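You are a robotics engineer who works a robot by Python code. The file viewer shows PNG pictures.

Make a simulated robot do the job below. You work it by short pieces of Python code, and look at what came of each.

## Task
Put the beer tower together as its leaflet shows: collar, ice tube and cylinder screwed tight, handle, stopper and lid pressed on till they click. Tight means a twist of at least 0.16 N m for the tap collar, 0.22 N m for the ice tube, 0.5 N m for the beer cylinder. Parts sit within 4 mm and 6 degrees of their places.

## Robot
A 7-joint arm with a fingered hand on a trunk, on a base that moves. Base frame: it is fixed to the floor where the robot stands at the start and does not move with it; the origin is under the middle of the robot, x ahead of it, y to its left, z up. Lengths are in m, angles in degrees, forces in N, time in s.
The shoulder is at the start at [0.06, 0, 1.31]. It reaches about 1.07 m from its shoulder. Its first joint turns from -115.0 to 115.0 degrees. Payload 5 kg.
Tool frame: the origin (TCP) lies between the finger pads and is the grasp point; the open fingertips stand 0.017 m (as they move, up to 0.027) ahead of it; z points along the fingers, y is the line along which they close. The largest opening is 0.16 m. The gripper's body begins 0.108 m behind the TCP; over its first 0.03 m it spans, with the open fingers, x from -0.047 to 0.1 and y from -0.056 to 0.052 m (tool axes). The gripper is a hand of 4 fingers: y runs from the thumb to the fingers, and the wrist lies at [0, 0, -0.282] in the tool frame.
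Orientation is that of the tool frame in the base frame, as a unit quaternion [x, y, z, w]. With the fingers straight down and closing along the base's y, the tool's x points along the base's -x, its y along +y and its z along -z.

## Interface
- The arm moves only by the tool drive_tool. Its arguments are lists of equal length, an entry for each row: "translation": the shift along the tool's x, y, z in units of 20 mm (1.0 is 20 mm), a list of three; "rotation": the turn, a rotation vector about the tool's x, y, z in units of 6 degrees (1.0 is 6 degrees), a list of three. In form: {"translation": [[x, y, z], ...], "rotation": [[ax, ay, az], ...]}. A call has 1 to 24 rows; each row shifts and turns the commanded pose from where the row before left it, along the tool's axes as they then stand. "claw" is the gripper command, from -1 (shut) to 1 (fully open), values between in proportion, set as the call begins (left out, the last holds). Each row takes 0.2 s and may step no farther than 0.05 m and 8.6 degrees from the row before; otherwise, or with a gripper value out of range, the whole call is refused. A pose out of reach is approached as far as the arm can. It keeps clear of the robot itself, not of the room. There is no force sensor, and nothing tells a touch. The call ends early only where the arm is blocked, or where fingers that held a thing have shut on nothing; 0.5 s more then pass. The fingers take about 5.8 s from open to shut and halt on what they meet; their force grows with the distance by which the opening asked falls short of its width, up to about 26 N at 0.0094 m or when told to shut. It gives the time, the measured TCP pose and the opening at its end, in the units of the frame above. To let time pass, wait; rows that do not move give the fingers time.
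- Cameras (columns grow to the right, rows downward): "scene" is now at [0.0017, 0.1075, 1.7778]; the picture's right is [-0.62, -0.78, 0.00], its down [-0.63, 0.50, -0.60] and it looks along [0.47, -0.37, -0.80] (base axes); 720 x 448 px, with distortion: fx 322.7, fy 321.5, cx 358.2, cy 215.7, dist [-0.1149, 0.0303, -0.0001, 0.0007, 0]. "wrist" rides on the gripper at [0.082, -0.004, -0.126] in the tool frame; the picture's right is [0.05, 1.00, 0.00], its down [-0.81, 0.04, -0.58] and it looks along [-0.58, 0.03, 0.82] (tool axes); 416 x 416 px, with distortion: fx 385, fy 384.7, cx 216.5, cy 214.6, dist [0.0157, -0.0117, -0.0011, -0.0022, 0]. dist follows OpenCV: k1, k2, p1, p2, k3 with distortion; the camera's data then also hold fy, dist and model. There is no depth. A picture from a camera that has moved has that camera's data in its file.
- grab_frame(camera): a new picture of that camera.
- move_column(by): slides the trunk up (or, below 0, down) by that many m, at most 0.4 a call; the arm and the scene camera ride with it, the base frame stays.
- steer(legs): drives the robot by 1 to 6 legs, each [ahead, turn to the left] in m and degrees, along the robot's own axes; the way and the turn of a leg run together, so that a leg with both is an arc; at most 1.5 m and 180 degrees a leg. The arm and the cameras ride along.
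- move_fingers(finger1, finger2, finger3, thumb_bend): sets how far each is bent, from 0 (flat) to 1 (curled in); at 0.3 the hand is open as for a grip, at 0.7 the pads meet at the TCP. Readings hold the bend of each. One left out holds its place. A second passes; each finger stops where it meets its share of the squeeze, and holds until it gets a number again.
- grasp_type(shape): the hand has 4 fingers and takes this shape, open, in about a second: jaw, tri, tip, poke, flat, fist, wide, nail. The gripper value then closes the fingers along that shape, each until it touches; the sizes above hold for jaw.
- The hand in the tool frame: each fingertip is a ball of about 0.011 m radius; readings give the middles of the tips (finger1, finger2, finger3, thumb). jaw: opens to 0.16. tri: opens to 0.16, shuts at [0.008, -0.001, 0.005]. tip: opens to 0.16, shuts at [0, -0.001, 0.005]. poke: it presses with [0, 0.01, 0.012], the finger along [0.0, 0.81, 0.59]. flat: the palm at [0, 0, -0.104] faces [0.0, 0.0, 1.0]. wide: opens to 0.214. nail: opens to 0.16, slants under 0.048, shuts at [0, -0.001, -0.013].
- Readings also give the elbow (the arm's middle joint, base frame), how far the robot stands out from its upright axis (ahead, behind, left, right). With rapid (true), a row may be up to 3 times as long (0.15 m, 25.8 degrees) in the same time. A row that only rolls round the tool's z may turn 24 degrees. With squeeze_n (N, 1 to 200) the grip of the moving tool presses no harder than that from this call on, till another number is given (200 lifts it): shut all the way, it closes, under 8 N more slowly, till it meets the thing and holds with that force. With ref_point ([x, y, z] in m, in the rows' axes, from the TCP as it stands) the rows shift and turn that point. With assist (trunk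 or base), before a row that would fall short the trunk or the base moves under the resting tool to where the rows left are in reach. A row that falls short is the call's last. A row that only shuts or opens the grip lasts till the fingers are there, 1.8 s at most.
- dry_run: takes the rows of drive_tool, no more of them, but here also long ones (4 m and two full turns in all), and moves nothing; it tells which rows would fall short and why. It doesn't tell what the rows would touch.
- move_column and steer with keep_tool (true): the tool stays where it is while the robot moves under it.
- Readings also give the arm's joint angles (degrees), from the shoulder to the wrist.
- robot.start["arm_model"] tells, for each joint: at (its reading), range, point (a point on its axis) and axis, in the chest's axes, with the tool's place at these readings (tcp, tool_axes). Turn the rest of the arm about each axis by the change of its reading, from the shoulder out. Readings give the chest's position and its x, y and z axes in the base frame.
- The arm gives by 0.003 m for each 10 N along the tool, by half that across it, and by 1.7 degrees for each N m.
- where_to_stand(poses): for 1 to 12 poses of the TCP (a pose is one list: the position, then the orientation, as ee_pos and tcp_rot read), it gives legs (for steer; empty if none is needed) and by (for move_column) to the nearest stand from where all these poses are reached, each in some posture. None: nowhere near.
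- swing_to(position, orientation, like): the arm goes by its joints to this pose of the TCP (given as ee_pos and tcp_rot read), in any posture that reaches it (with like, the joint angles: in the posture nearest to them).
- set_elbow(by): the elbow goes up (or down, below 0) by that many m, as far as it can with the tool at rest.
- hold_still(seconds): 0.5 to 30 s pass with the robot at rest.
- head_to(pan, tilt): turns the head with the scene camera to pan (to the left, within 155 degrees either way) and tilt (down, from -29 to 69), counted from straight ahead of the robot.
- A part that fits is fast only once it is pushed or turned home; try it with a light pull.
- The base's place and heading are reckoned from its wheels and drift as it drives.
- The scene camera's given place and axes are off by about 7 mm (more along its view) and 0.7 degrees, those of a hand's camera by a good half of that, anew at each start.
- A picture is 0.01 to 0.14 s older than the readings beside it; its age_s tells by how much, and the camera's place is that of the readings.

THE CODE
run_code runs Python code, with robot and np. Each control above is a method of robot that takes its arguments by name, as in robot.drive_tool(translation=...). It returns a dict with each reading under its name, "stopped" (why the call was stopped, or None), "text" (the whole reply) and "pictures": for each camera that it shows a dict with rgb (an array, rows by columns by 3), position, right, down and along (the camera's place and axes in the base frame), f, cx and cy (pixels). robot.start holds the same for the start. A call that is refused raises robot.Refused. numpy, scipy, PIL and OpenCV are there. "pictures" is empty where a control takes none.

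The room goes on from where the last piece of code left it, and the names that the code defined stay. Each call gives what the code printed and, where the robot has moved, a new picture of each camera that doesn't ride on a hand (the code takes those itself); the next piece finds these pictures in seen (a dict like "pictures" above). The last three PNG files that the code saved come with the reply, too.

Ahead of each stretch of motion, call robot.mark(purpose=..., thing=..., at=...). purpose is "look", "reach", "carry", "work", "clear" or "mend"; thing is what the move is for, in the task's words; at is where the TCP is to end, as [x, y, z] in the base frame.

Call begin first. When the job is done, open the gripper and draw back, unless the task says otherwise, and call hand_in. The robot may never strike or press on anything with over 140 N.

Request:
begin()

```text
The code runs in /workdir/runs/start0.
time: 0.0
ee_pos: [0.47, 0.2338, 1.1426]
tcp_rot: [0.0, 1.0, 0.0, 0.0]
gripper_width: 0.1598
shape: jaw
bend: [0.3, 0.3, 0.3, 0.3]
fingertips: [[0.0303, 0.0906, 0.0076], [-0.0001, 0.0901, 0.0074], [-0.0296, 0.0903, 0.0064], [0.0004, -0.092, 0.004]]
joint angles: [11.5, 25.4, 49.0, 115.1, -40.7, 58.8, -54.6]
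elbow: [0.2531, -0.009, 1.6492]
trunk travel left (down, up): [-0.919, 0.071]
robot x, y, heading: [0.0005, 0.0023, -0.1]
stands out: [0.534, 0.302, 0.345, 0.345]
chest position: [-0.0004, 0.0007, 1.3095]
chest axes: [[1.0, 0.0, 0.0], [0.0, 1.0, -0.0001], [0.0, 0.0001, 1.0]]
head pan, tilt: [-38.6, 53.1]
at 0 s; pictures: scene
```

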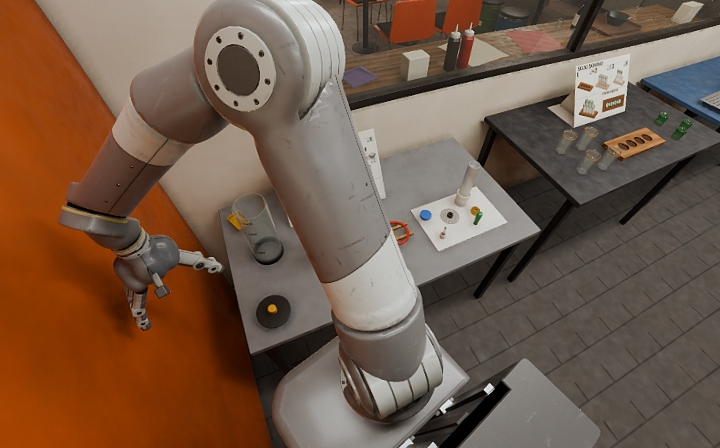

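```python
import os, json
from PIL import Image
import cv2
s=robot.start
print(s.keys())
for k,v in s.items():
    if k not in('pictures','text'): print(k,v)
p=s['pictures']['scene']
print({k:v for k,v in p.items() if k!='rgb'})
Image.fromarray(p['rgb']).resize((1440,896),Image.LANCZOS).save('a.png')
r=robot.grab_frame(camera='wrist')
Image.fromarray(r['pictures']['wrist']['rgb']).save('b.png')
print({k:v for k,v in r['pictures']['wrist'].items() if k!='rgb'})
print([m for m in dir(robot) if not m.startswith('_')])
```

```text
dict_keys(['stopped', 'text', 'time', 'ee_pos', 'tcp_rot', 'gripper_width', 'shape', 'bend', 'fingertips', 'joint angles', 'elbow', 'trunk travel left (down, up)', 'robot x, y, heading', 'stands out', 'chest position', 'chest axes', 'head pan, tilt', 'pictures', 'arm_model'])
stopped None
time 0.0
ee_pos [0.47, 0.2338, 1.1426]
tcp_rot [0.0, 1.0, 0.0, 0.0]
gripper_width 0.1598
shape jaw
bend [0.3, 0.3, 0.3, 0.3]
fingertips [[0.0303, 0.0906, 0.0076], [-0.0001, 0.0901, 0.0074], [-0.0296, 0.0903, 0.0064], [0.0004, -0.092, 0.004]]
joint angles [11.5, 25.4, 49.0, 115.1, -40.7, 58.8, -54.6]
elbow [0.2531, -0.009, 1.6492]
trunk travel left (down, up) [-0.919, 0.071]
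robot x, y, heading [0.0005, 0.0023, -0.1]
stands out [0.534, 0.302, 0.345, 0.345]
chest position [-0.0004, 0.0007, 1.3095]
chest axes [[1.0, 0.0, 0.0], [0.0, 1.0, -0.0001], [0.0, 0.0001, 1.0]]
head pan, tilt [-38.6, 53.1]
arm_model {'at': [11.53, 25.41, 49.01, 115.12, -40.69, 58.83, -54.61], 'range': [[-112.0, 112.0], [-18.0, 155.0], [-147.0, 147.0], [2.0, 147.0], [-164.0, 164.0], [-164.0, 164.0], [-172.0, 172.0]], 'point': [[0.0599, -0.0001, -0.0999], [0.0599, -0.0002, 0.0001], [0.1087, -0.0101, 0.1049], [0.2515, -0.0088, 0.3384], [0.3397, 0.0739, 0.2858], [0.469, 0.2339, 0.1152], [0.4691, 0.2339, 0.0452]], 'axis': [[0.0, 0.0001, -1.0], [0.1999, 0.9798, 0.0001], [0.4203, -0.0859, 0.9033], [-0.5369, 0.779, 0.3239], [0.4839, 0.5989, -0.6382], [-0.5007, 0.706, -0.5008], [0.0008, -0.0004, -1.0]], 'slides': [False, False, False, False, False, False, False], 'tcp': [0.4692, 0.2338, -0.1666], 'tool_axes': [[-1.0, 0.0006, -0.0008], [0.0006, 1.0, -0.0004], [0.0008, -0.0004, -1.0]]}
{'position': array([1.7000e-03, 1.0750e-01, 1.7778e+00]), 'right': array([-6.240e-01, -7.814e-01,  1.000e-04]), 'down': array([-0.6253,  0.4992, -0.5999]), 'along': array([ 0.4687, -0.3744, -0.8001]), 'f': 322.7, 'cx': 358.2, 'cy': 215.7, 'fy': 321.5, 'dist': array([-1.149e-01,  3.030e-02, -1.000e-04,  7.000e-04,  0.000e+00]), 'model': 'radial', 'age_s': 0.02}
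{'position': array([0.387 , 0.2305, 1.269 ]), 'right': array([-5.040e-02,  9.987e-01, -5.000e-04]), 'down': array([0.8151, 0.0414, 0.5778]), 'along': array([ 0.5771,  0.0287, -0.8162]), 'f': 385.0, 'cx': 216.5, 'cy': 214.6, 'fy': 384.7, 'dist': array([ 0.0157, -0.0117, -0.0011, -0.0022,  0.    ]), 'model': 'radial', 'age_s': 0.016}
['Refused', 'start']
at 0 s; pictures: a.png, b.png
```

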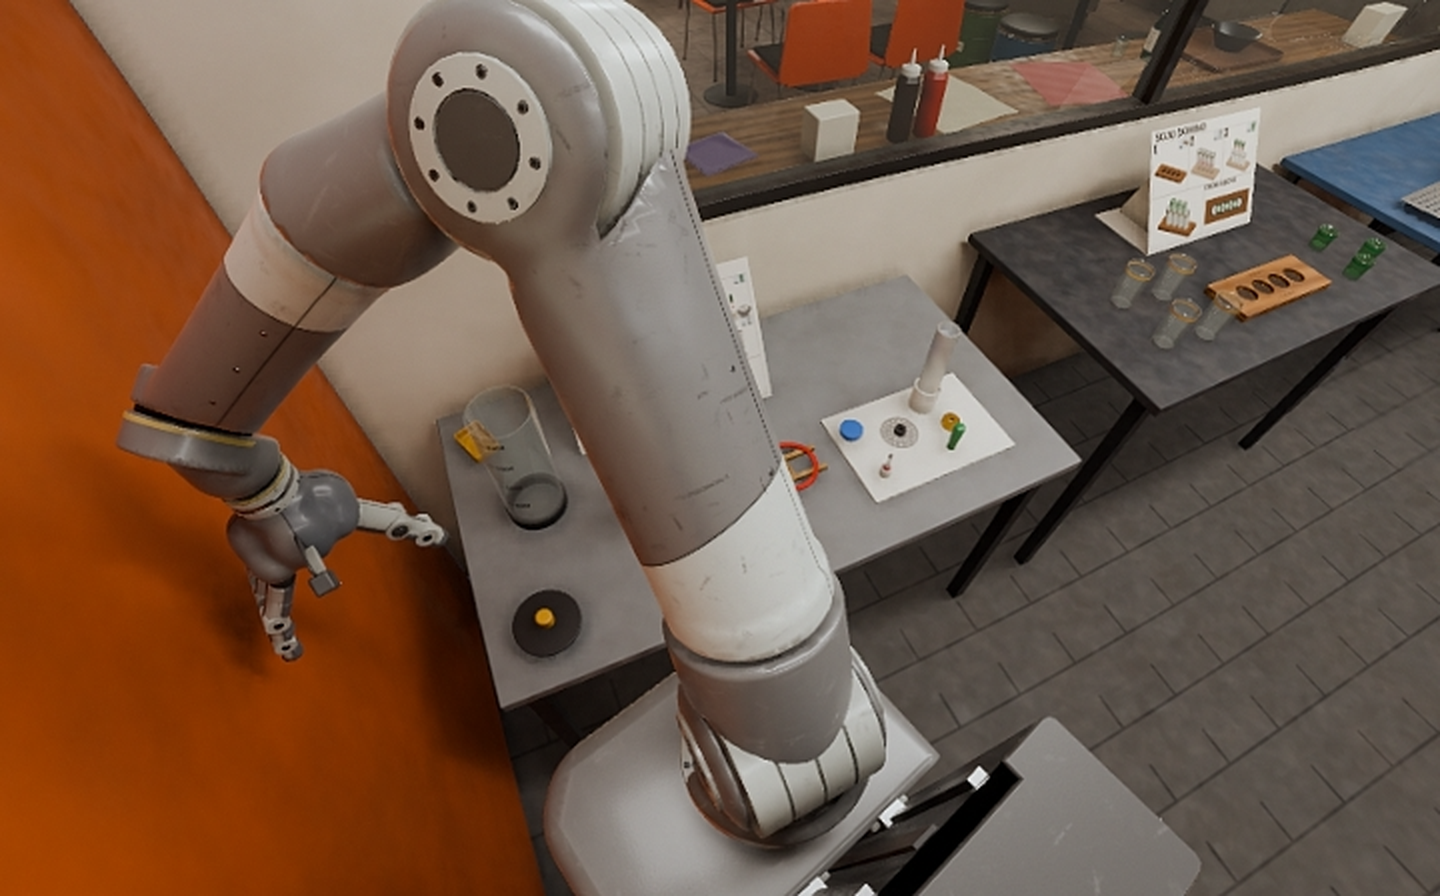

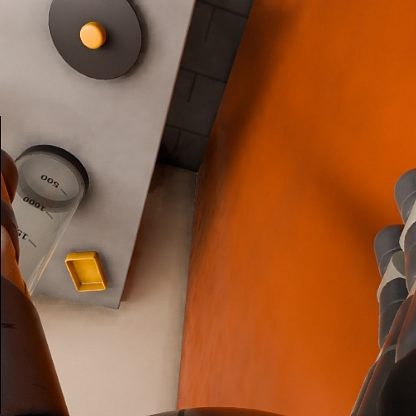

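```python
from scipy.spatial.transform import Rotation as Rot
np.set_printoptions(precision=4,suppress=True)
def K(p): return np.array([[p['f'],0,p['cx']],[0,p.get('fy',p['f']),p['cy']],[0,0,1.]])
def Rc(p): return np.stack([p['right'],p['down'],p['along']],1)
def ray(p,uv):
    n=cv2.undistortPointsIter(np.array([[uv]],float),K(p),np.array(p['dist'],float),None,None,(3,100,1e-9))[0,0]
    d=Rc(p)@np.array([n[0],n[1],1.]); return np.array(p['position']),d/np.linalg.norm(d)
def onz(p,uv,z):
    o,d=ray(p,uv); return o+d*(z-o[2])/d[2]
def proj(p,X):
    X=np.atleast_2d(np.array(X,float)); Xc=(X-p['position'])@Rc(p)
    uv,_=cv2.projectPoints(Xc,np.zeros(3),np.zeros(3),K(p),np.array(p['dist'],float)); return uv[:,0].squeeze()
def tri(*obs):
    A=np.zeros((3,3));b=np.zeros(3);L=[]
    for p,uv in obs:
        o,d=ray(p,uv);M=np.eye(3)-np.outer(d,d);A+=M;b+=M@o;L.append((o,M))
    X=np.linalg.solve(A,b); return X,[round(float(np.linalg.norm(M@(X-o))),4) for o,M in L]
def crop(p,box,sc,name,grid=None):
    x0,y0,x1,y1=box
    im=Image.fromarray(p['rgb']).crop(box).resize((int((x1-x0)*sc),int((y1-y0)*sc)),Image.BICUBIC)
    a=np.array(im).copy()
    if grid:
        for x in range((x0//grid+1)*grid,x1,grid):
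            X=int((x-x0+.5)*sc); cv2.line(a,(X,0),(X,8),(0,255,255),1); cv2.putText(a,str(x),(X-12,20),0,.4,(0,255,255),1)
            for y in range((y0//grid+1)*grid,y1,grid):
                cv2.circle(a,(X,int((y-y0+.5)*sc)),1,(0,255,255),-1)
        for y in range((y0//grid+1)*grid,y1,grid):
            Y=int((y-y0+.5)*sc); cv2.line(a,(0,Y),(8,Y),(0,255,255),1); cv2.putText(a,str(y),(10,Y+4),0,.4,(0,255,255),1)
    Image.fromarray(a).save(name)
S0=s['pictures']['scene'];W0=r['pictures']['wrist']
print(tri((S0,(272,308)),(W0,(91,35))))
print(tri((S0,(218,210)),(W0,(119,309))))
crop(S0,(380,140,540,270),7,'a.png',20)
crop(S0,(200,170,330,360),5,'b.png',20)
crop(W0,(0,0,220,330),3,'c.png',20)
```

```text
(array([0.4845, 0.0867, 0.7553]), [0.0063, 0.0063])
(array([1.0037, 0.0616, 0.738 ]), [0.0036, 0.0036])
at 0 s; pictures: a.png, b.png, c.png
```

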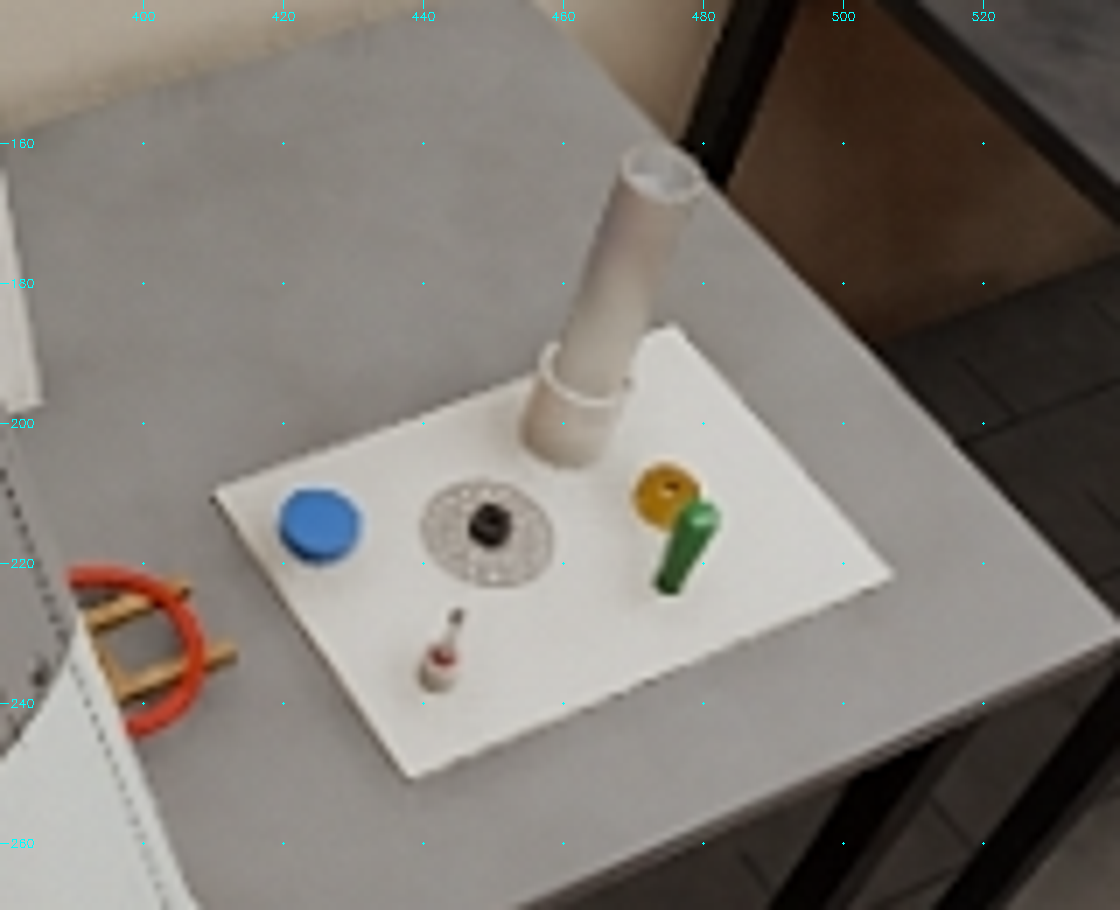

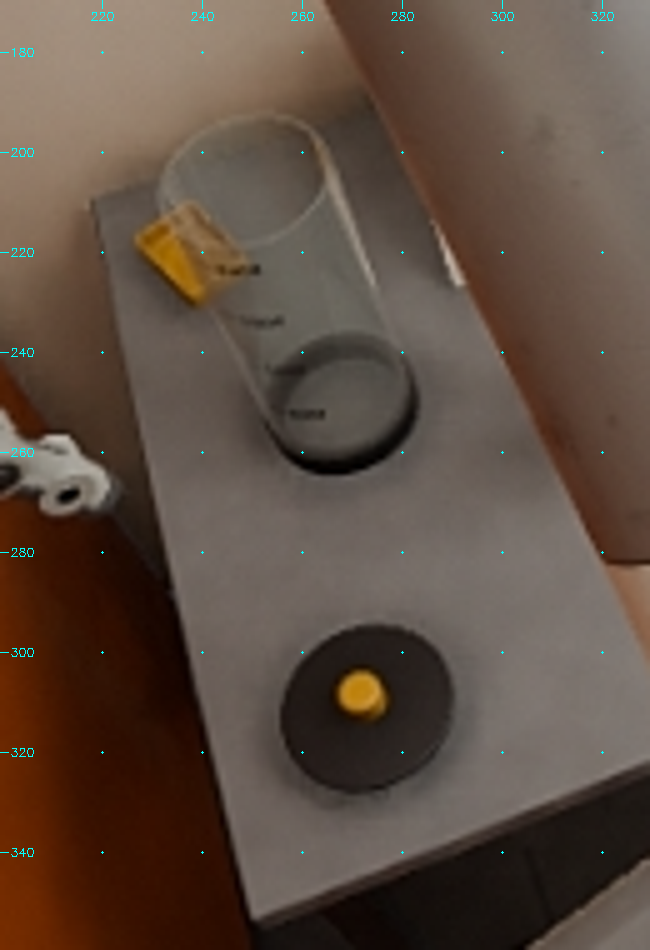

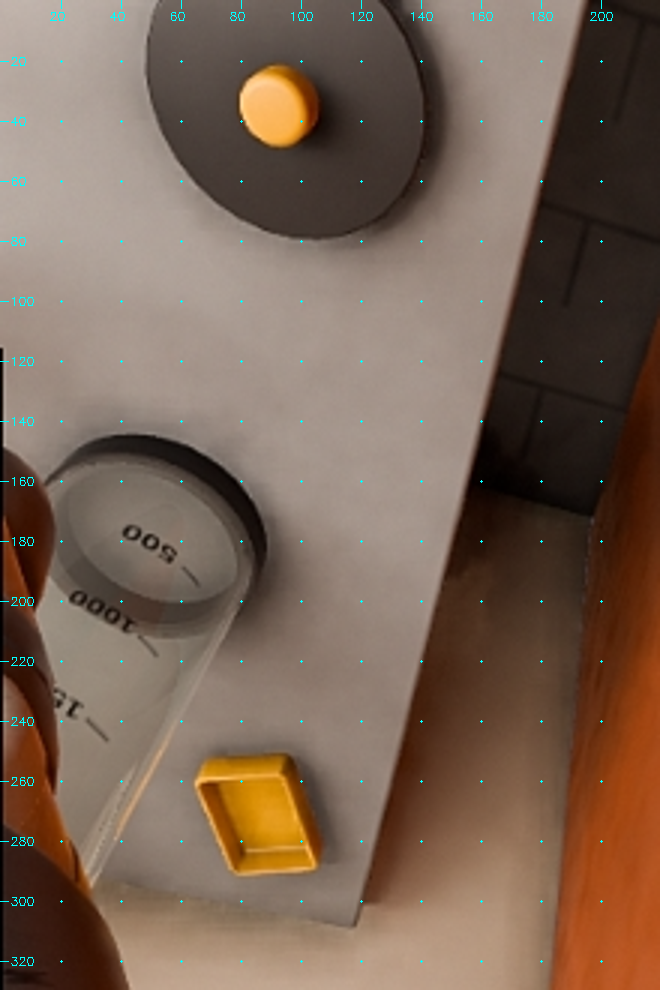

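```python
z=0.73
for n,uv in dict(c_nl=(250,353),c_fl=(218,210),c_fr=(452,137),c_nr=(540,229),cyl=(268,251),lid=(273,312),tube=(460,202),blue=(425,216),strainer=(449,216),valve=(442,236),yel=(475,211),green=(475,223),ring=(397,233),leafR=(385,197),leafL=(291,226),mat1=(410,210),mat2=(438,250),mat3=(507,221),mat4=(476,186)).items():
    print(n,onz(S0,uv,z))
print('wall',onz(W0,(196,172),0),onz(W0,(252,0),0),onz(S0,(268,440),0))
```

```text
c_nl [0.404  0.2232 0.73  ]
c_fl [1.0071 0.0595 0.73  ]
c_fr [ 0.71   -1.0666  0.73  ]
c_nr [ 0.1003 -0.919   0.73  ]
cyl [ 0.6976 -0.0112  0.73  ]
lid [0.4768 0.095  0.73  ]
tube [ 0.4031 -0.7656  0.73  ]
blue [ 0.4445 -0.5945  0.73  ]
strainer [ 0.3826 -0.6721  0.73  ]
valve [ 0.3337 -0.5764  0.73  ]
yel [ 0.3313 -0.7781  0.73  ]
green [ 0.2916 -0.729   0.73  ]
ring [ 0.4546 -0.4484  0.73  ]
leafR [ 0.6224 -0.534   0.73  ]
leafL [ 0.7423 -0.1414  0.73  ]
mat1 [ 0.5053 -0.5681  0.73  ]
mat2 [ 0.2997 -0.5172  0.73  ]
mat3 [ 0.2133 -0.8428  0.73  ]
mat4 [ 0.4187 -0.894   0.73  ]
wall [1.0929 0.1887 0.    ] [0.5211 0.34   0.    ] [0.2725 0.4357 0.    ]
at 0 s; pictures: none, as the robot has not moved
```

```python
from scipy.spatial.transform import Slerp
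last=s
def cur():
    return np.array(last['ee_pos']),Rot.from_quat(last['tcp_rot'])
def Rdown(yaw=0,pitch=0,roll=0):
    # fingers down, tool x = -heading; pitch>0 leans the fingers forward
    return Rot.from_euler('z',yaw,degrees=True)*Rot.from_euler('y',-pitch,degrees=True)*Rot.from_quat([0,1,0,0])*Rot.from_euler('z',roll,degrees=True)
def rows_from(poses,start):
    T=[];A=[];p0,R0=start
    for p1,R1 in poses:
        T.append((R0.inv().apply(np.array(p1)-p0)/0.02).tolist())
        A.append((np.degrees((R0.inv()*R1).as_rotvec())/6).tolist())
        p0,R0=np.array(p1),R1
    return T,A
def interp(wps,start,step=0.035,astep=7.5):
    out=[];p0,R0=start
    for w in wps:
        p1=np.array(w[0],float);R1=w[1] if w[1] is not None else R0
        st=w[2] if len(w)>2 else step
        d=np.linalg.norm(p1-p0);rv=(R0.inv()*R1).as_rotvec();a=np.degrees(np.linalg.norm(rv))
        n=max(1,int(np.ceil(max(d/st,a/astep)-1e-6)))
        for i in range(1,n+1):
            out.append((p0+(p1-p0)*i/n,R0*Rot.from_rotvec(rv*i/n)))
        p0,R0=p1,R1
    return out
def show(r,keys=('time','ee_pos','tcp_rot','gripper_width','joint angles','elbow')):
    print('stopped:',r.get('stopped'),{k:r.get(k) for k in keys})
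def dry(wps,start=None):
    start=start or cur()
    T,A=rows_from([(w[0],w[1]) for w in wps],start)
    r=robot.dry_run(translation=T,rotation=A);print(r['text']);return r
def go(wps,claw=None,start=None,step=0.035,astep=7.5,quiet=False,**kw):
    global last,cmd
    start=start or cur()
    P=interp(wps,start,step,astep);T,A=rows_from(P,start)
    for i in range(0,len(T),24):
        k=dict(kw)
        if claw is not None:k['claw']=claw
        last=robot.drive_tool(translation=T[i:i+24],rotation=A[i:i+24],**k)
        if last['stopped']:break
    cmd=P[-1]
    p,R=cur()
    if not quiet: show(last); print('  err mm',(p-cmd[0])*1000,'deg',np.degrees((R*cmd[1].inv()).as_rotvec()))
    return last
def wrist(name=None,sc=2,rot=False):
    p=robot.grab_frame(camera='wrist')['pictures']['wrist']
    if name:
        im=Image.fromarray(p['rgb']).resize((416*sc,416*sc),Image.BICUBIC)
        if rot: im=im.rotate(180)
        im.save(name)
    return p
def scene(): return robot.grab_frame(camera='scene')['pictures']['scene']
d=dry([((0.39,-0.26,1.12),Rdown(-15,20))])
print(d.keys())
```

```text
every row is in reach
fingertips at the last pose, as now bent (base frame): [[0.387, -0.166, 1.104], [0.415, -0.173, 1.114], [0.442, -0.181, 1.124], [0.366, -0.349, 1.117]]
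dict_keys(['stopped', 'text', 'every row is in reach', 'fingertips at the last pose, as now bent (base frame)', 'pictures'])
at 0 s; pictures: scene
```

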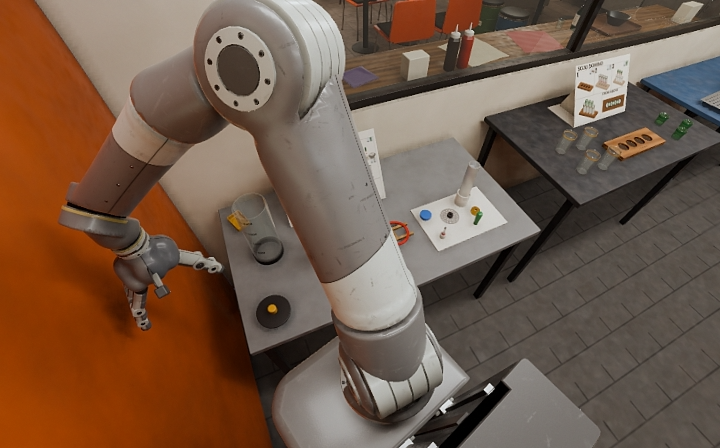

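```python
robot.mark(purpose='look',thing='leaflet',at=[0.42,-0.27,1.11])
go([((0.42,-0.27,1.11),Rdown(-15,18))],step=0.045)
W1=wrist('a.png',2,True)
```

```text
stopped: None {'time': 2.9, 'ee_pos': [0.4177, -0.269, 1.1117], 'tcp_rot': [0.131, 0.979, -0.02, 0.156], 'gripper_width': 0.1598, 'joint angles': [78.3, 14.0, 38.8, 134.4, -7.6, 21.2, -119.8], 'elbow': [0.1092, -0.1175, 1.6795]}
  err mm [-2.3  1.   1.7] deg [ 0.0701 -0.1167 -0.2274]
at 3 s; pictures: scene, a.png
```

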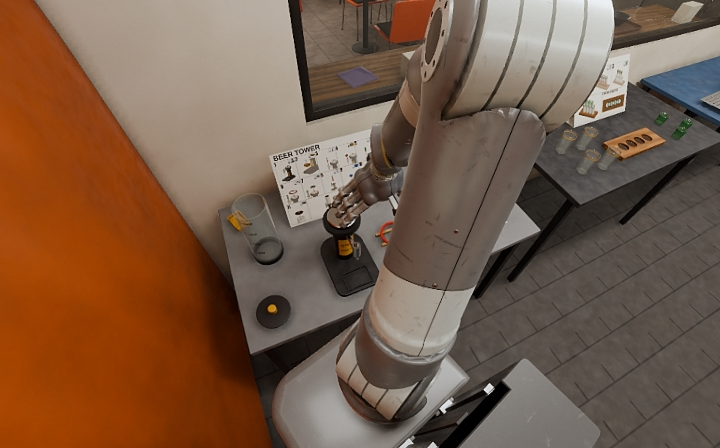

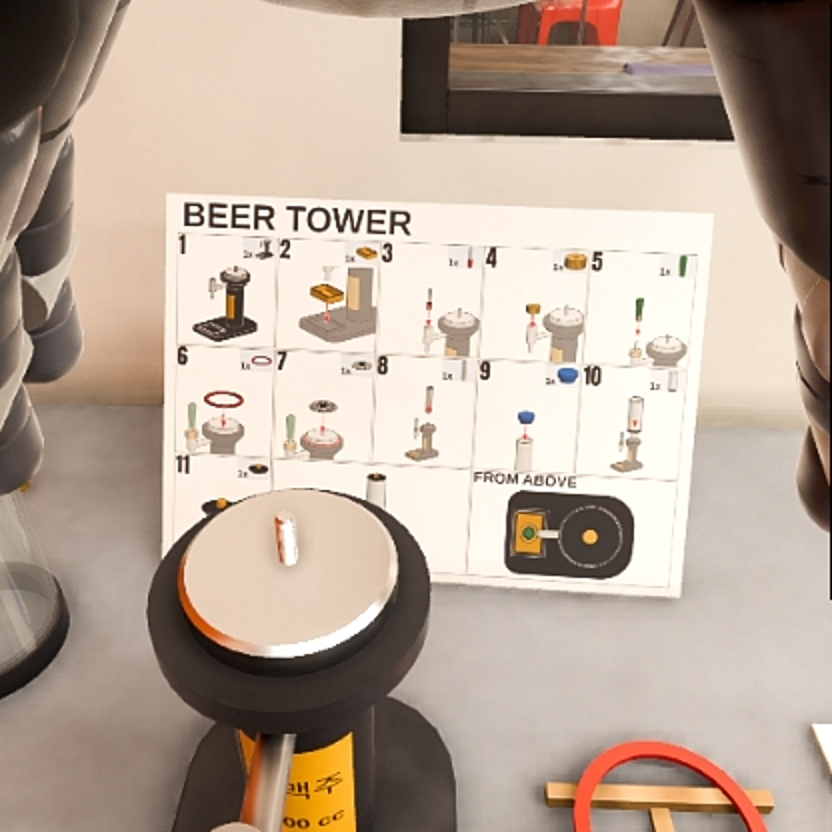

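```python
S1=seen['scene']
# average several frames to cut grain
def avg(cam,n=5):
    ps=[robot.grab_frame(camera=cam)['pictures'][cam] for i in range(n)]
    p=dict(ps[-1]);p['rgb']=np.clip(np.mean([q['rgb'].astype(float) for q in ps],0)+.5,0,255).astype(np.uint8)
    return p,np.abs(ps[0]['rgb'].astype(float)-ps[-1]['rgb']).mean()
W1,dn=avg('wrist',2);print(dn)
im=Image.fromarray(W1['rgb']).rotate(180)
im.crop((82,112,245,235)).resize((163*8,123*8),Image.LANCZOS).save('a.png')
im.crop((185,115,360,300)).resize((175*6,185*6),Image.LANCZOS).save('b.png')
crop(S1,(260,120,420,305),6,'c.png',20)
```

```text
12.14024362056213
at 3 s; pictures: a.png, b.png, c.png
```

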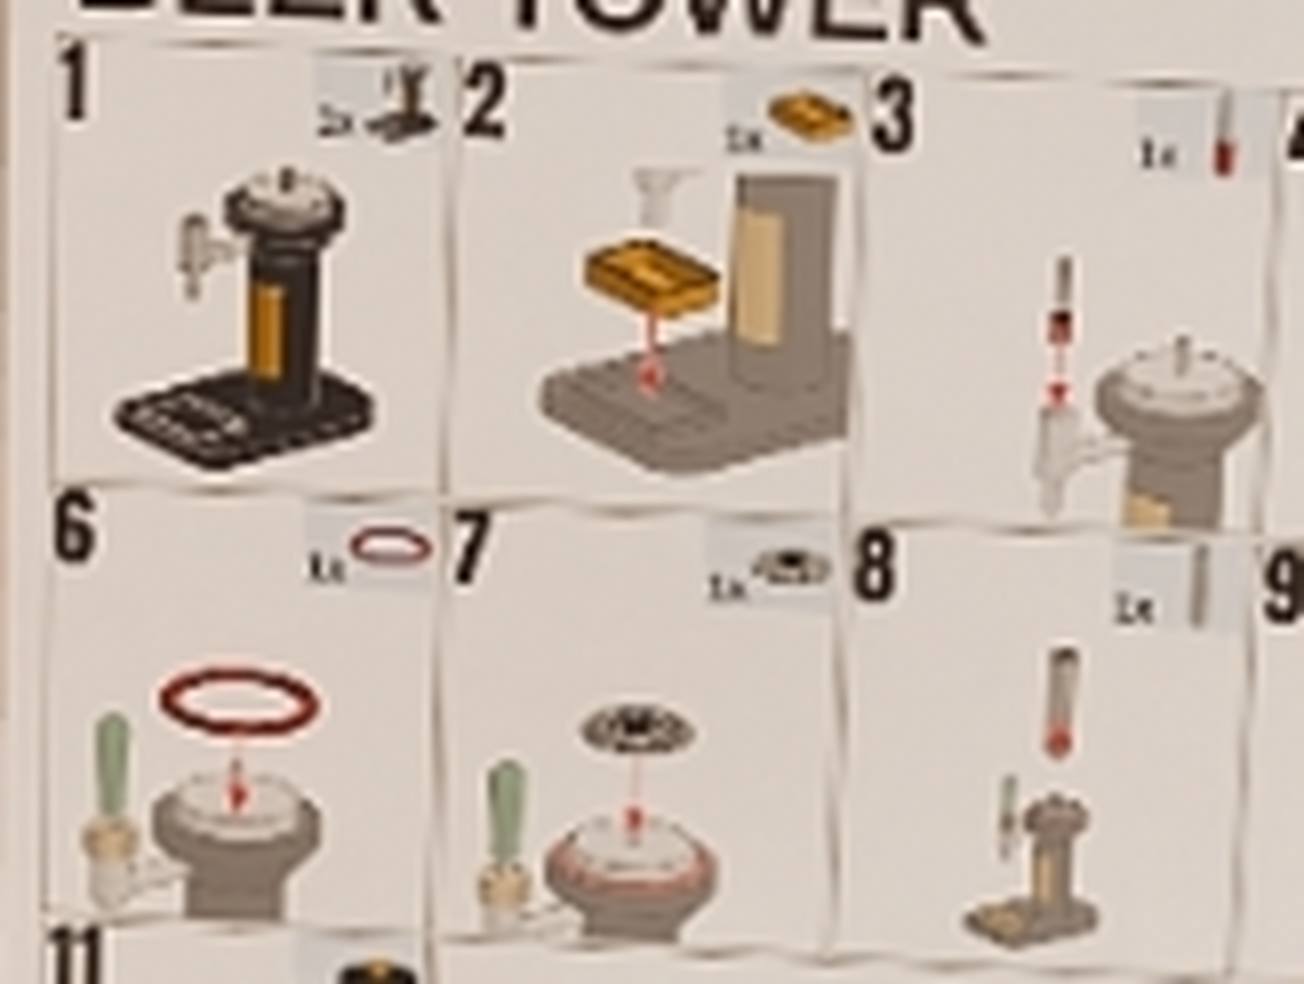

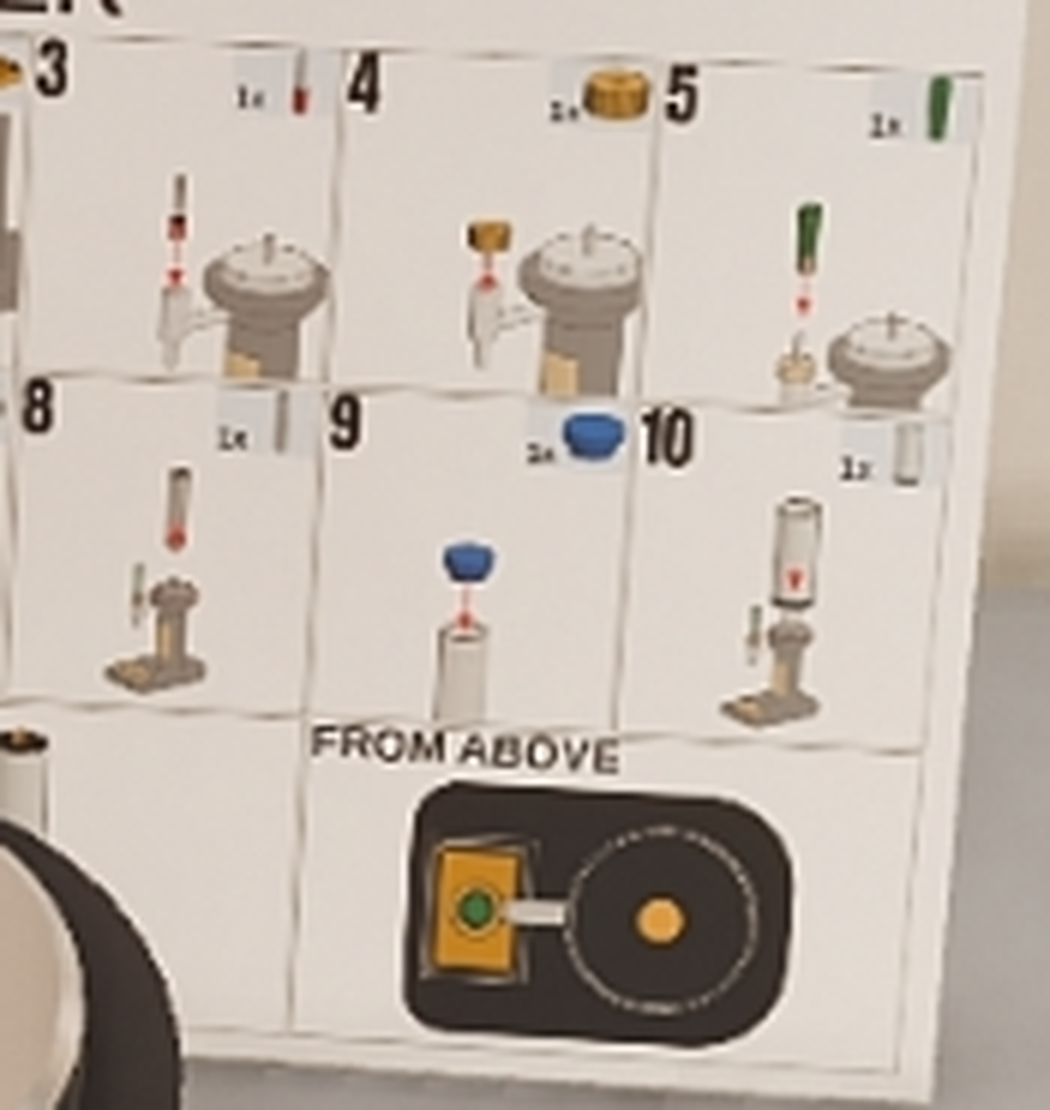

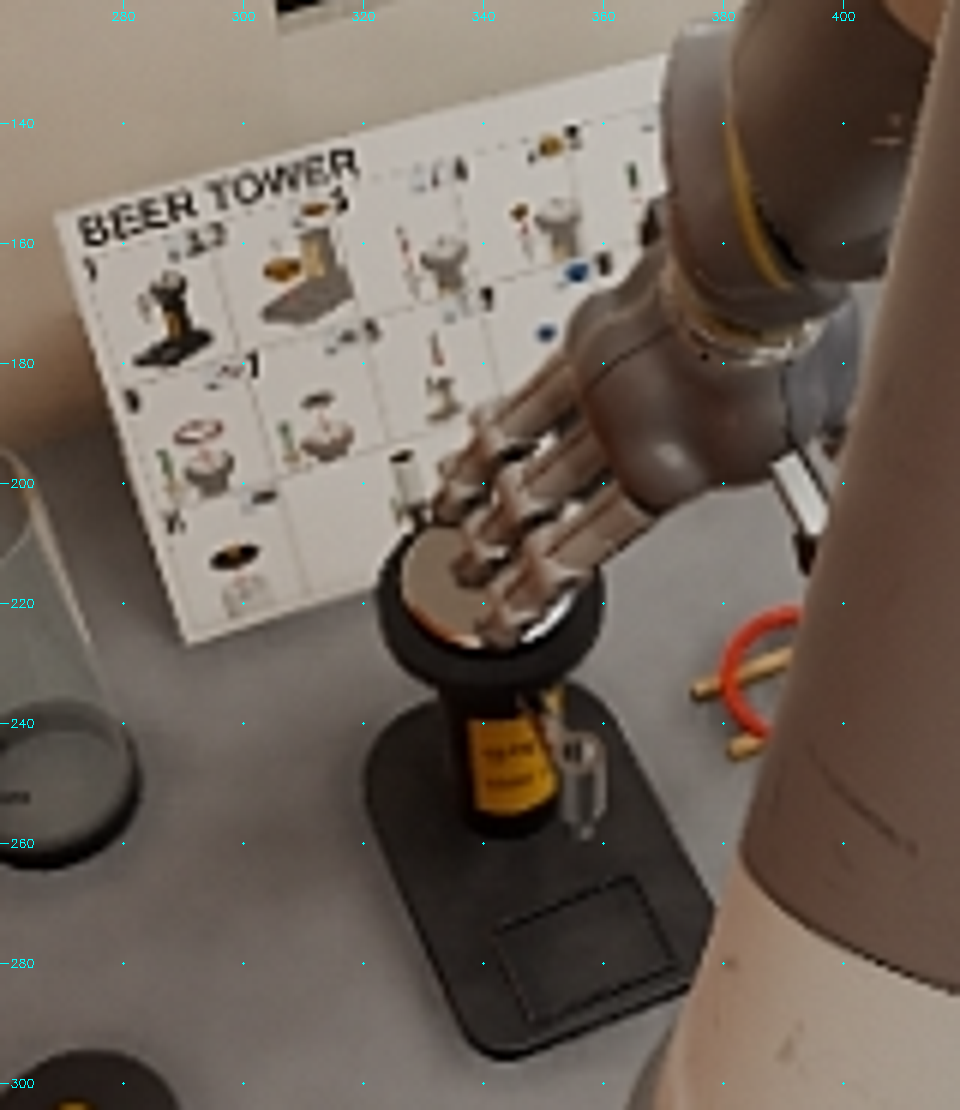

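```python
def avg(cam,n=4):
    ps=[robot.grab_frame(camera=cam)['pictures'][cam] for i in range(n)]
    p=dict(ps[-1]);p['rgb']=np.clip(np.mean([q['rgb'].astype(float) for q in ps],0)+.5,0,255).astype(np.uint8)
    p['tool']=cur();p['means']=[q['rgb'].mean() for q in ps]
    return p
W1=avg('wrist',6);print(W1['means']);S1=avg('scene',6);print(S1['means'])
W0['tool']=(np.array(s['ee_pos']),Rot.from_quat(s['tcp_rot']))
print({k:v for k,v in W1.items() if k!='rgb'})
print({k:v for k,v in S1.items() if k!='rgb'})
crop(W1,(0,0,416,416),3,'a.png',20)
crop(S1,(310,195,400,305),10,'b.png',10)
```

```text
[np.float64(151.60161835860453), np.float64(151.32848904400888), np.float64(161.26328664324458), np.float64(165.53766410872782), np.float64(148.33307137573965), np.float64(146.36689472386587)]
[np.float64(93.98449694113756), np.float64(93.98586206183863), np.float64(93.98657820767195), np.float64(93.98199714781747), np.float64(93.98310288525133), np.float64(93.98344700727513)]
{'position': array([ 0.3047, -0.2422,  1.2073]), 'right': array([ 0.2134,  0.9768, -0.0135]), 'down': array([ 0.5851, -0.1168,  0.8025]), 'along': array([ 0.7824, -0.1792, -0.5965]), 'f': 385.0, 'cx': 216.5, 'cy': 214.6, 'fy': 384.7, 'dist': array([ 0.0157, -0.0117, -0.0011, -0.0022,  0.    ]), 'model': 'radial', 'age_s': 0.045, 'tool': (array([ 0.4177, -0.269 ,  1.1117]), Rotation.from_matrix(array([[-0.917 ,  0.2626,  0.3001],
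                            [ 0.2502,  0.9649, -0.08  ],
                            [-0.3106,  0.0017, -0.9505]]))), 'means': [np.float64(151.60161835860453), np.float64(151.32848904400888), np.float64(161.26328664324458), np.float64(165.53766410872782), np.float64(148.33307137573965), np.float64(146.36689472386587)]}
{'position': array([0.0017, 0.1073, 1.7782]), 'right': array([-0.6241, -0.7814,  0.    ]), 'down': array([-0.6252,  0.4993, -0.5998]), 'along': array([ 0.4687, -0.3744, -0.8001]), 'f': 322.7, 'cx': 358.2, 'cy': 215.7, 'fy': 321.5, 'dist': array([-0.1149,  0.0303, -0.0001,  0.0007,  0.    ]), 'model': 'radial', 'age_s': 0.015, 'tool': (array([ 0.4177, -0.269 ,  1.1117]), Rotation.from_matrix(array([[-0.917 ,  0.2626,  0.3001],
                            [ 0.2502,  0.9649, -0.08  ],
                            [-0.3106,  0.0017, -0.9505]]))), 'means': [np.float64(93.98449694113756), np.float64(93.98586206183863), np.float64(93.98657820767195), np.float64(93.98199714781747), np.float64(93.98310288525133), np.float64(93.98344700727513)]}
at 3 s; pictures: a.png, b.png
```

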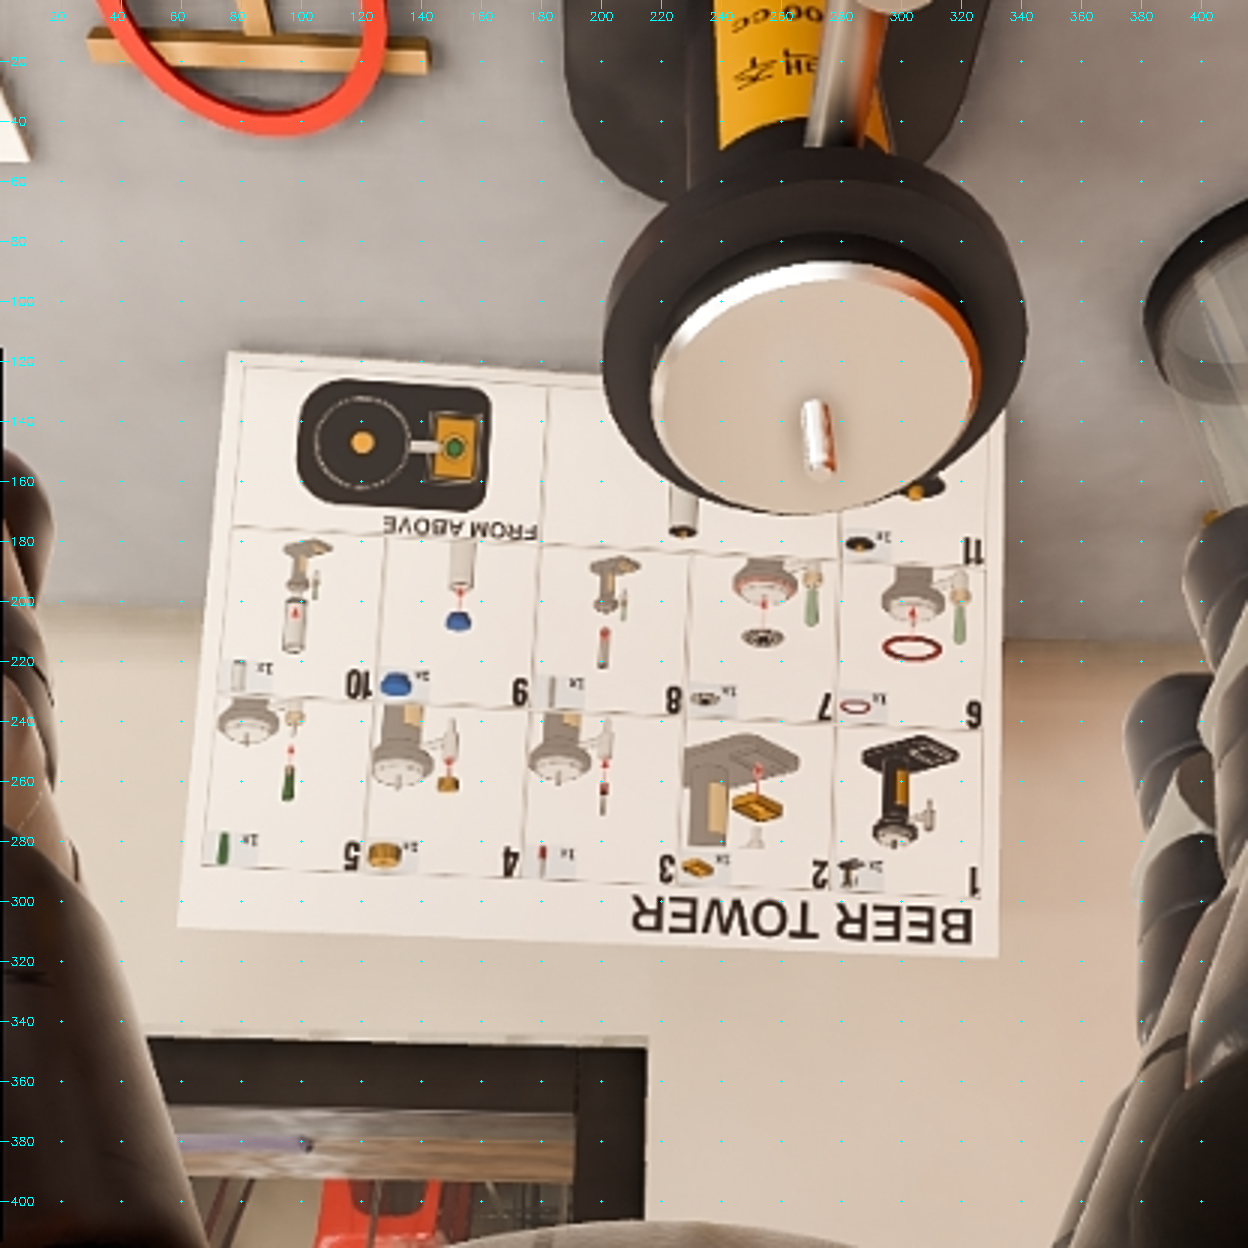

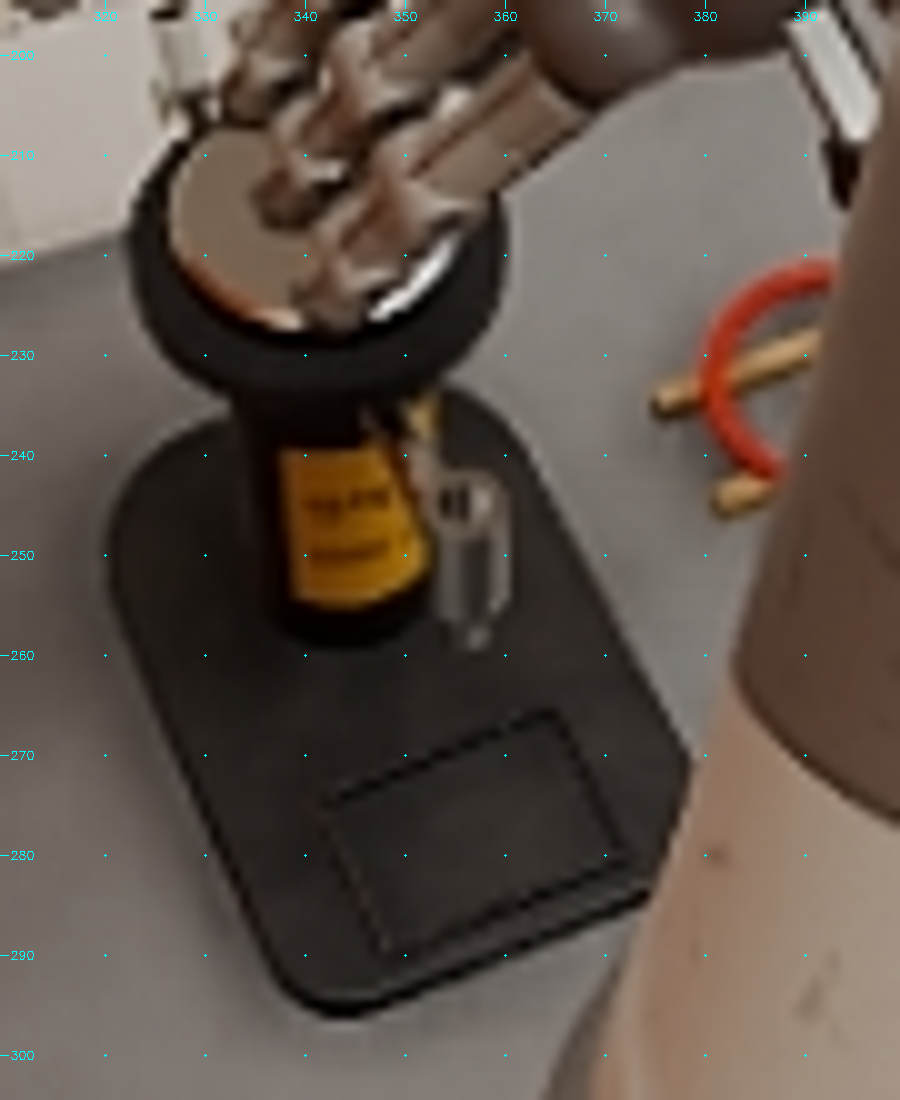

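```python
print('TL',tri((W1,(332,318.3)),(S1,(268.3,155))))
print('BR',tri((W1,(75.5,116.3)),(S0,(385,197.3))))
print('TR',tri((W1,(58.5,308)),(S0,(373.5,128.5))))
print('mat',tri((W1,(9.5,53)),(S0,(410,210))))
print('dowel',tri((W1,(143,19)),(S1,(375,234))))
print('disc',tri((W1,(271,134)),(S1,(341,216))))
for z in (0.735,0.75):
    c=[onz(S1,uv,z) for uv in[(341.5,275),(365,265.5),(372.5,280),(348.5,290)]];print(np.array(c),np.mean(c,0))
for z in (0.93,0.95,0.97):print('tap',onz(S1,(356,245),z),onz(W1,(297,2),z))
for z in (0.73,0.74,0.75):
    c=np.array([onz(W0,uv,z) for uv in[(64.5,258),(96.5,257),(106,289),(77,290)]]);print(c,c.mean(0),np.linalg.norm(c-np.roll(c,1,0),axis=1))
crop(W0,(50,235,130,315),12,'a.png',10)
crop(S1,(215,185,295,270),12,'b.png',10)
```

```text
TL (array([ 0.9019, -0.1893,  0.9754]), [0.0048, 0.0048])
BR (array([ 0.5301, -0.4429,  0.8842]), [0.0038, 0.0038])
TR (array([ 0.7526, -0.567 ,  0.995 ]), [0.0003, 0.0003])
mat (array([ 0.5234, -0.5853,  0.712 ]), [0.009, 0.009])
dowel (array([ 0.5405, -0.4074,  0.6672]), [0.005, 0.005])
disc (array([ 0.5318, -0.2441,  0.9447]), [0.0079, 0.0079])
[[ 0.4428 -0.1689  0.735 ]
 [ 0.4203 -0.2586  0.735 ]
 [ 0.359  -0.2426  0.735 ]
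 [ 0.3816 -0.1532  0.735 ]] [ 0.4009 -0.2058  0.735 ]
[[ 0.4365 -0.1649  0.75  ]
 [ 0.4142 -0.2534  0.75  ]
 [ 0.3538 -0.2376  0.75  ]
 [ 0.3762 -0.1494  0.75  ]] [ 0.3952 -0.2013  0.75  ]
tap [ 0.4144 -0.2137  0.93  ] [ 0.4393 -0.2184  0.93  ]
tap [ 0.4047 -0.2061  0.95  ] [ 0.4296 -0.2202  0.95  ]
tap [ 0.3949 -0.1986  0.97  ] [ 0.4199 -0.2219  0.97  ]
[[ 0.8813 -0.0272  0.73  ]
 [ 0.8758  0.0321  0.73  ]
 [ 0.9599  0.04    0.73  ]
 [ 0.9655 -0.0175  0.73  ]] [0.9207 0.0069 0.73  ] [0.0848 0.0596 0.0844 0.0578]
[[ 0.8721 -0.0224  0.74  ]
 [ 0.8668  0.0358  0.74  ]
 [ 0.9493  0.0436  0.74  ]
 [ 0.9548 -0.0129  0.74  ]] [0.9107 0.011  0.74  ] [0.0832 0.0585 0.0829 0.0567]
[[ 0.8629 -0.0177  0.75  ]
 [ 0.8577  0.0395  0.75  ]
 [ 0.9387  0.0471  0.75  ]
 [ 0.9441 -0.0083  0.75  ]] [0.9008 0.0152 0.75  ] [0.0817 0.0574 0.0813 0.0556]
at 3 s; pictures: a.png, b.png
```

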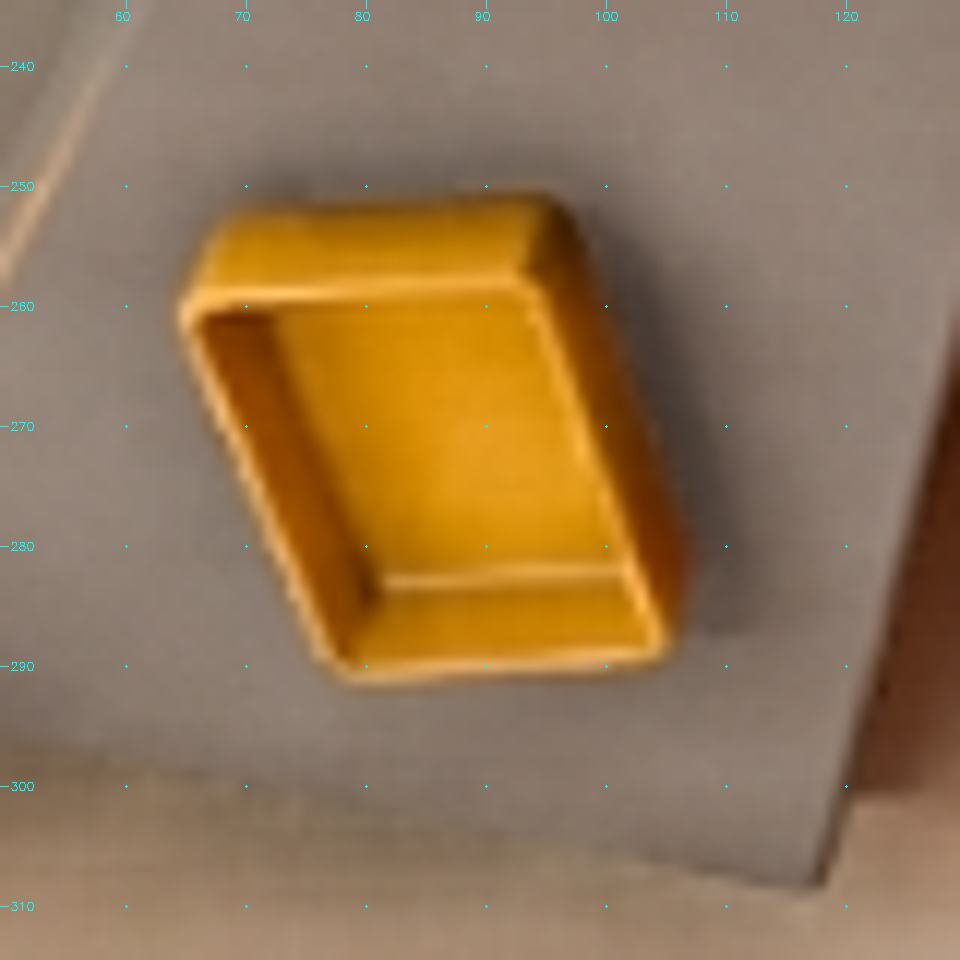

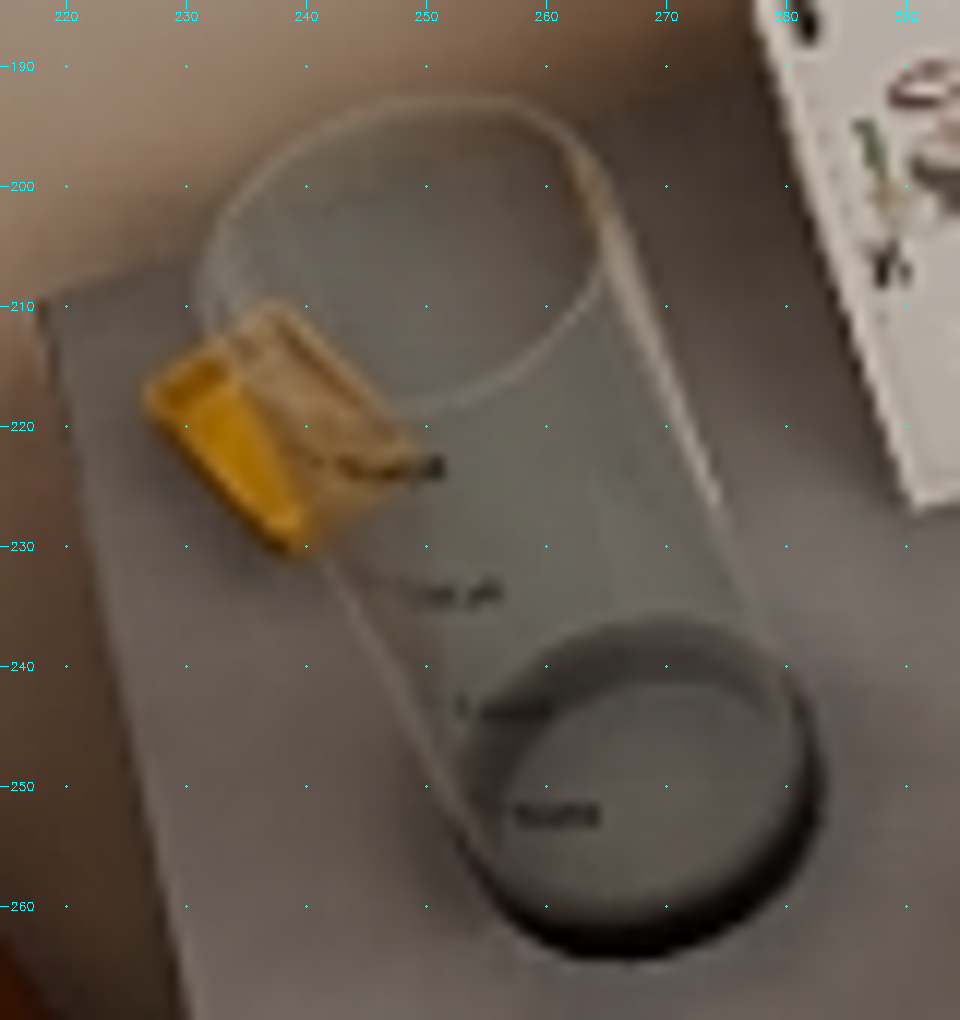

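```python
def pose(p,R): return list(map(float,p))+list(map(float,R.as_quat()))
def wts(ps):
    r=robot.where_to_stand(poses=[pose(*p) for p in ps]);print(r['text']);return r
print(last['stands out'])
wts([((0.905,0.013,0.74),Rdown(5.5,10))])
wts([((0.905,0.013,0.74),Rdown(5.5,0))])
wts([((0.905,0.013,0.74),Rdown(5.5,-20))])
wts([((0.905,0.023,0.74),Rdown(5.5-90,28))])
wts([((0.905,0.003,0.74),Rdown(5.5+90,28))])
wts([((0.41,-0.78,0.90),Rdown(-60,0)),((0.34,-0.79,0.74),Rdown(-60,0))])
wts([((0.41,-0.78,0.90),Rdown(-60,0)),((0.34,-0.79,0.74),Rdown(-60,0)),((0.905,0.023,0.74),Rdown(5.5-90,28))])
```

```text
[0.487, 0.302, 0.345, 0.378]
legs: [[0.0, -33.7], [0.2704, 0.0], [0.0, 33.7]]
by: -0.1
legs: [[0.0, -26.6], [0.3354, 0.0], [0.0, 26.6]]
by: -0.1
legs: [[0.0, -26.6], [0.3354, 0.0], [0.0, 26.6]]
by: -0.1
legs: [[0.0, -26.6], [0.3354, 0.0], [0.0, 26.6]]
by: -0.1
legs: [[0.0, -26.6], [0.3354, 0.0], [0.0, 26.6]]
by: -0.1
legs: [[0.0, -71.6], [0.2372, 0.0], [0.0, 71.6]]
by: -0.1
legs: [[0.0, -26.6], [0.3354, 0.0], [0.0, 26.6]]
by: -0.1
at 3 s; pictures: scene
```

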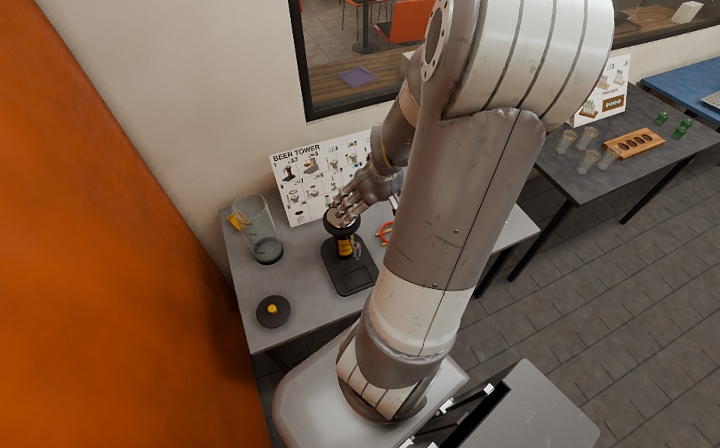

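```python
print('J1',proj(S1,[0.06,0,1.21]),proj(S1,[0.06,0,1.17]),proj(S1,[0.06,0,1.13]))
for z in (1.2,1.15):
  print(z,[onz(S1,uv,z).round(3).tolist() for uv in [(273,400),(283,378),(335,340),(428,325),(470,378),(290,447),(525,358),(600,432)]])
a=S1['rgb'].copy()
a=cv2.resize(a,None,fx=2,fy=2,interpolation=cv2.INTER_CUBIC)
a=np.clip((a/255.)**0.6*255,0,255).astype(np.uint8)
for t in np.linspace(-100,100,60):
    u=proj(S1,[0.345*np.cos(np.radians(t)),0.345*np.sin(np.radians(t)),0.25]);cv2.circle(a,(int(u[0]*2),int(u[1]*2)),2,(0,255,0),-1)
for y in np.linspace(-.345,.345,30):
    u=proj(S1,[0.3,y,0.25]);cv2.circle(a,(int(u[0]*2),int(u[1]*2)),2,(255,0,0),-1)
Image.fromarray(a).save('a.png')
```

```text
J1 [386.833  366.1471] [385.1459 370.7904] [383.6464 374.9089]
1.2 [[0.134, 0.178, 1.2], [0.153, 0.147, 1.2], [0.151, 0.04, 1.2], [0.068, -0.107, 1.2], [-0.043, -0.097, 1.2], [0.061, 0.192, 1.2], [-0.085, -0.196, 1.2], [-0.236, -0.194, 1.2]]
1.15 [[0.146, 0.184, 1.15], [0.167, 0.15, 1.15], [0.164, 0.034, 1.15], [0.073, -0.126, 1.15], [-0.047, -0.114, 1.15], [0.067, 0.199, 1.15], [-0.093, -0.222, 1.15], [-0.256, -0.22, 1.15]]
at 3 s; pictures: a.png
```

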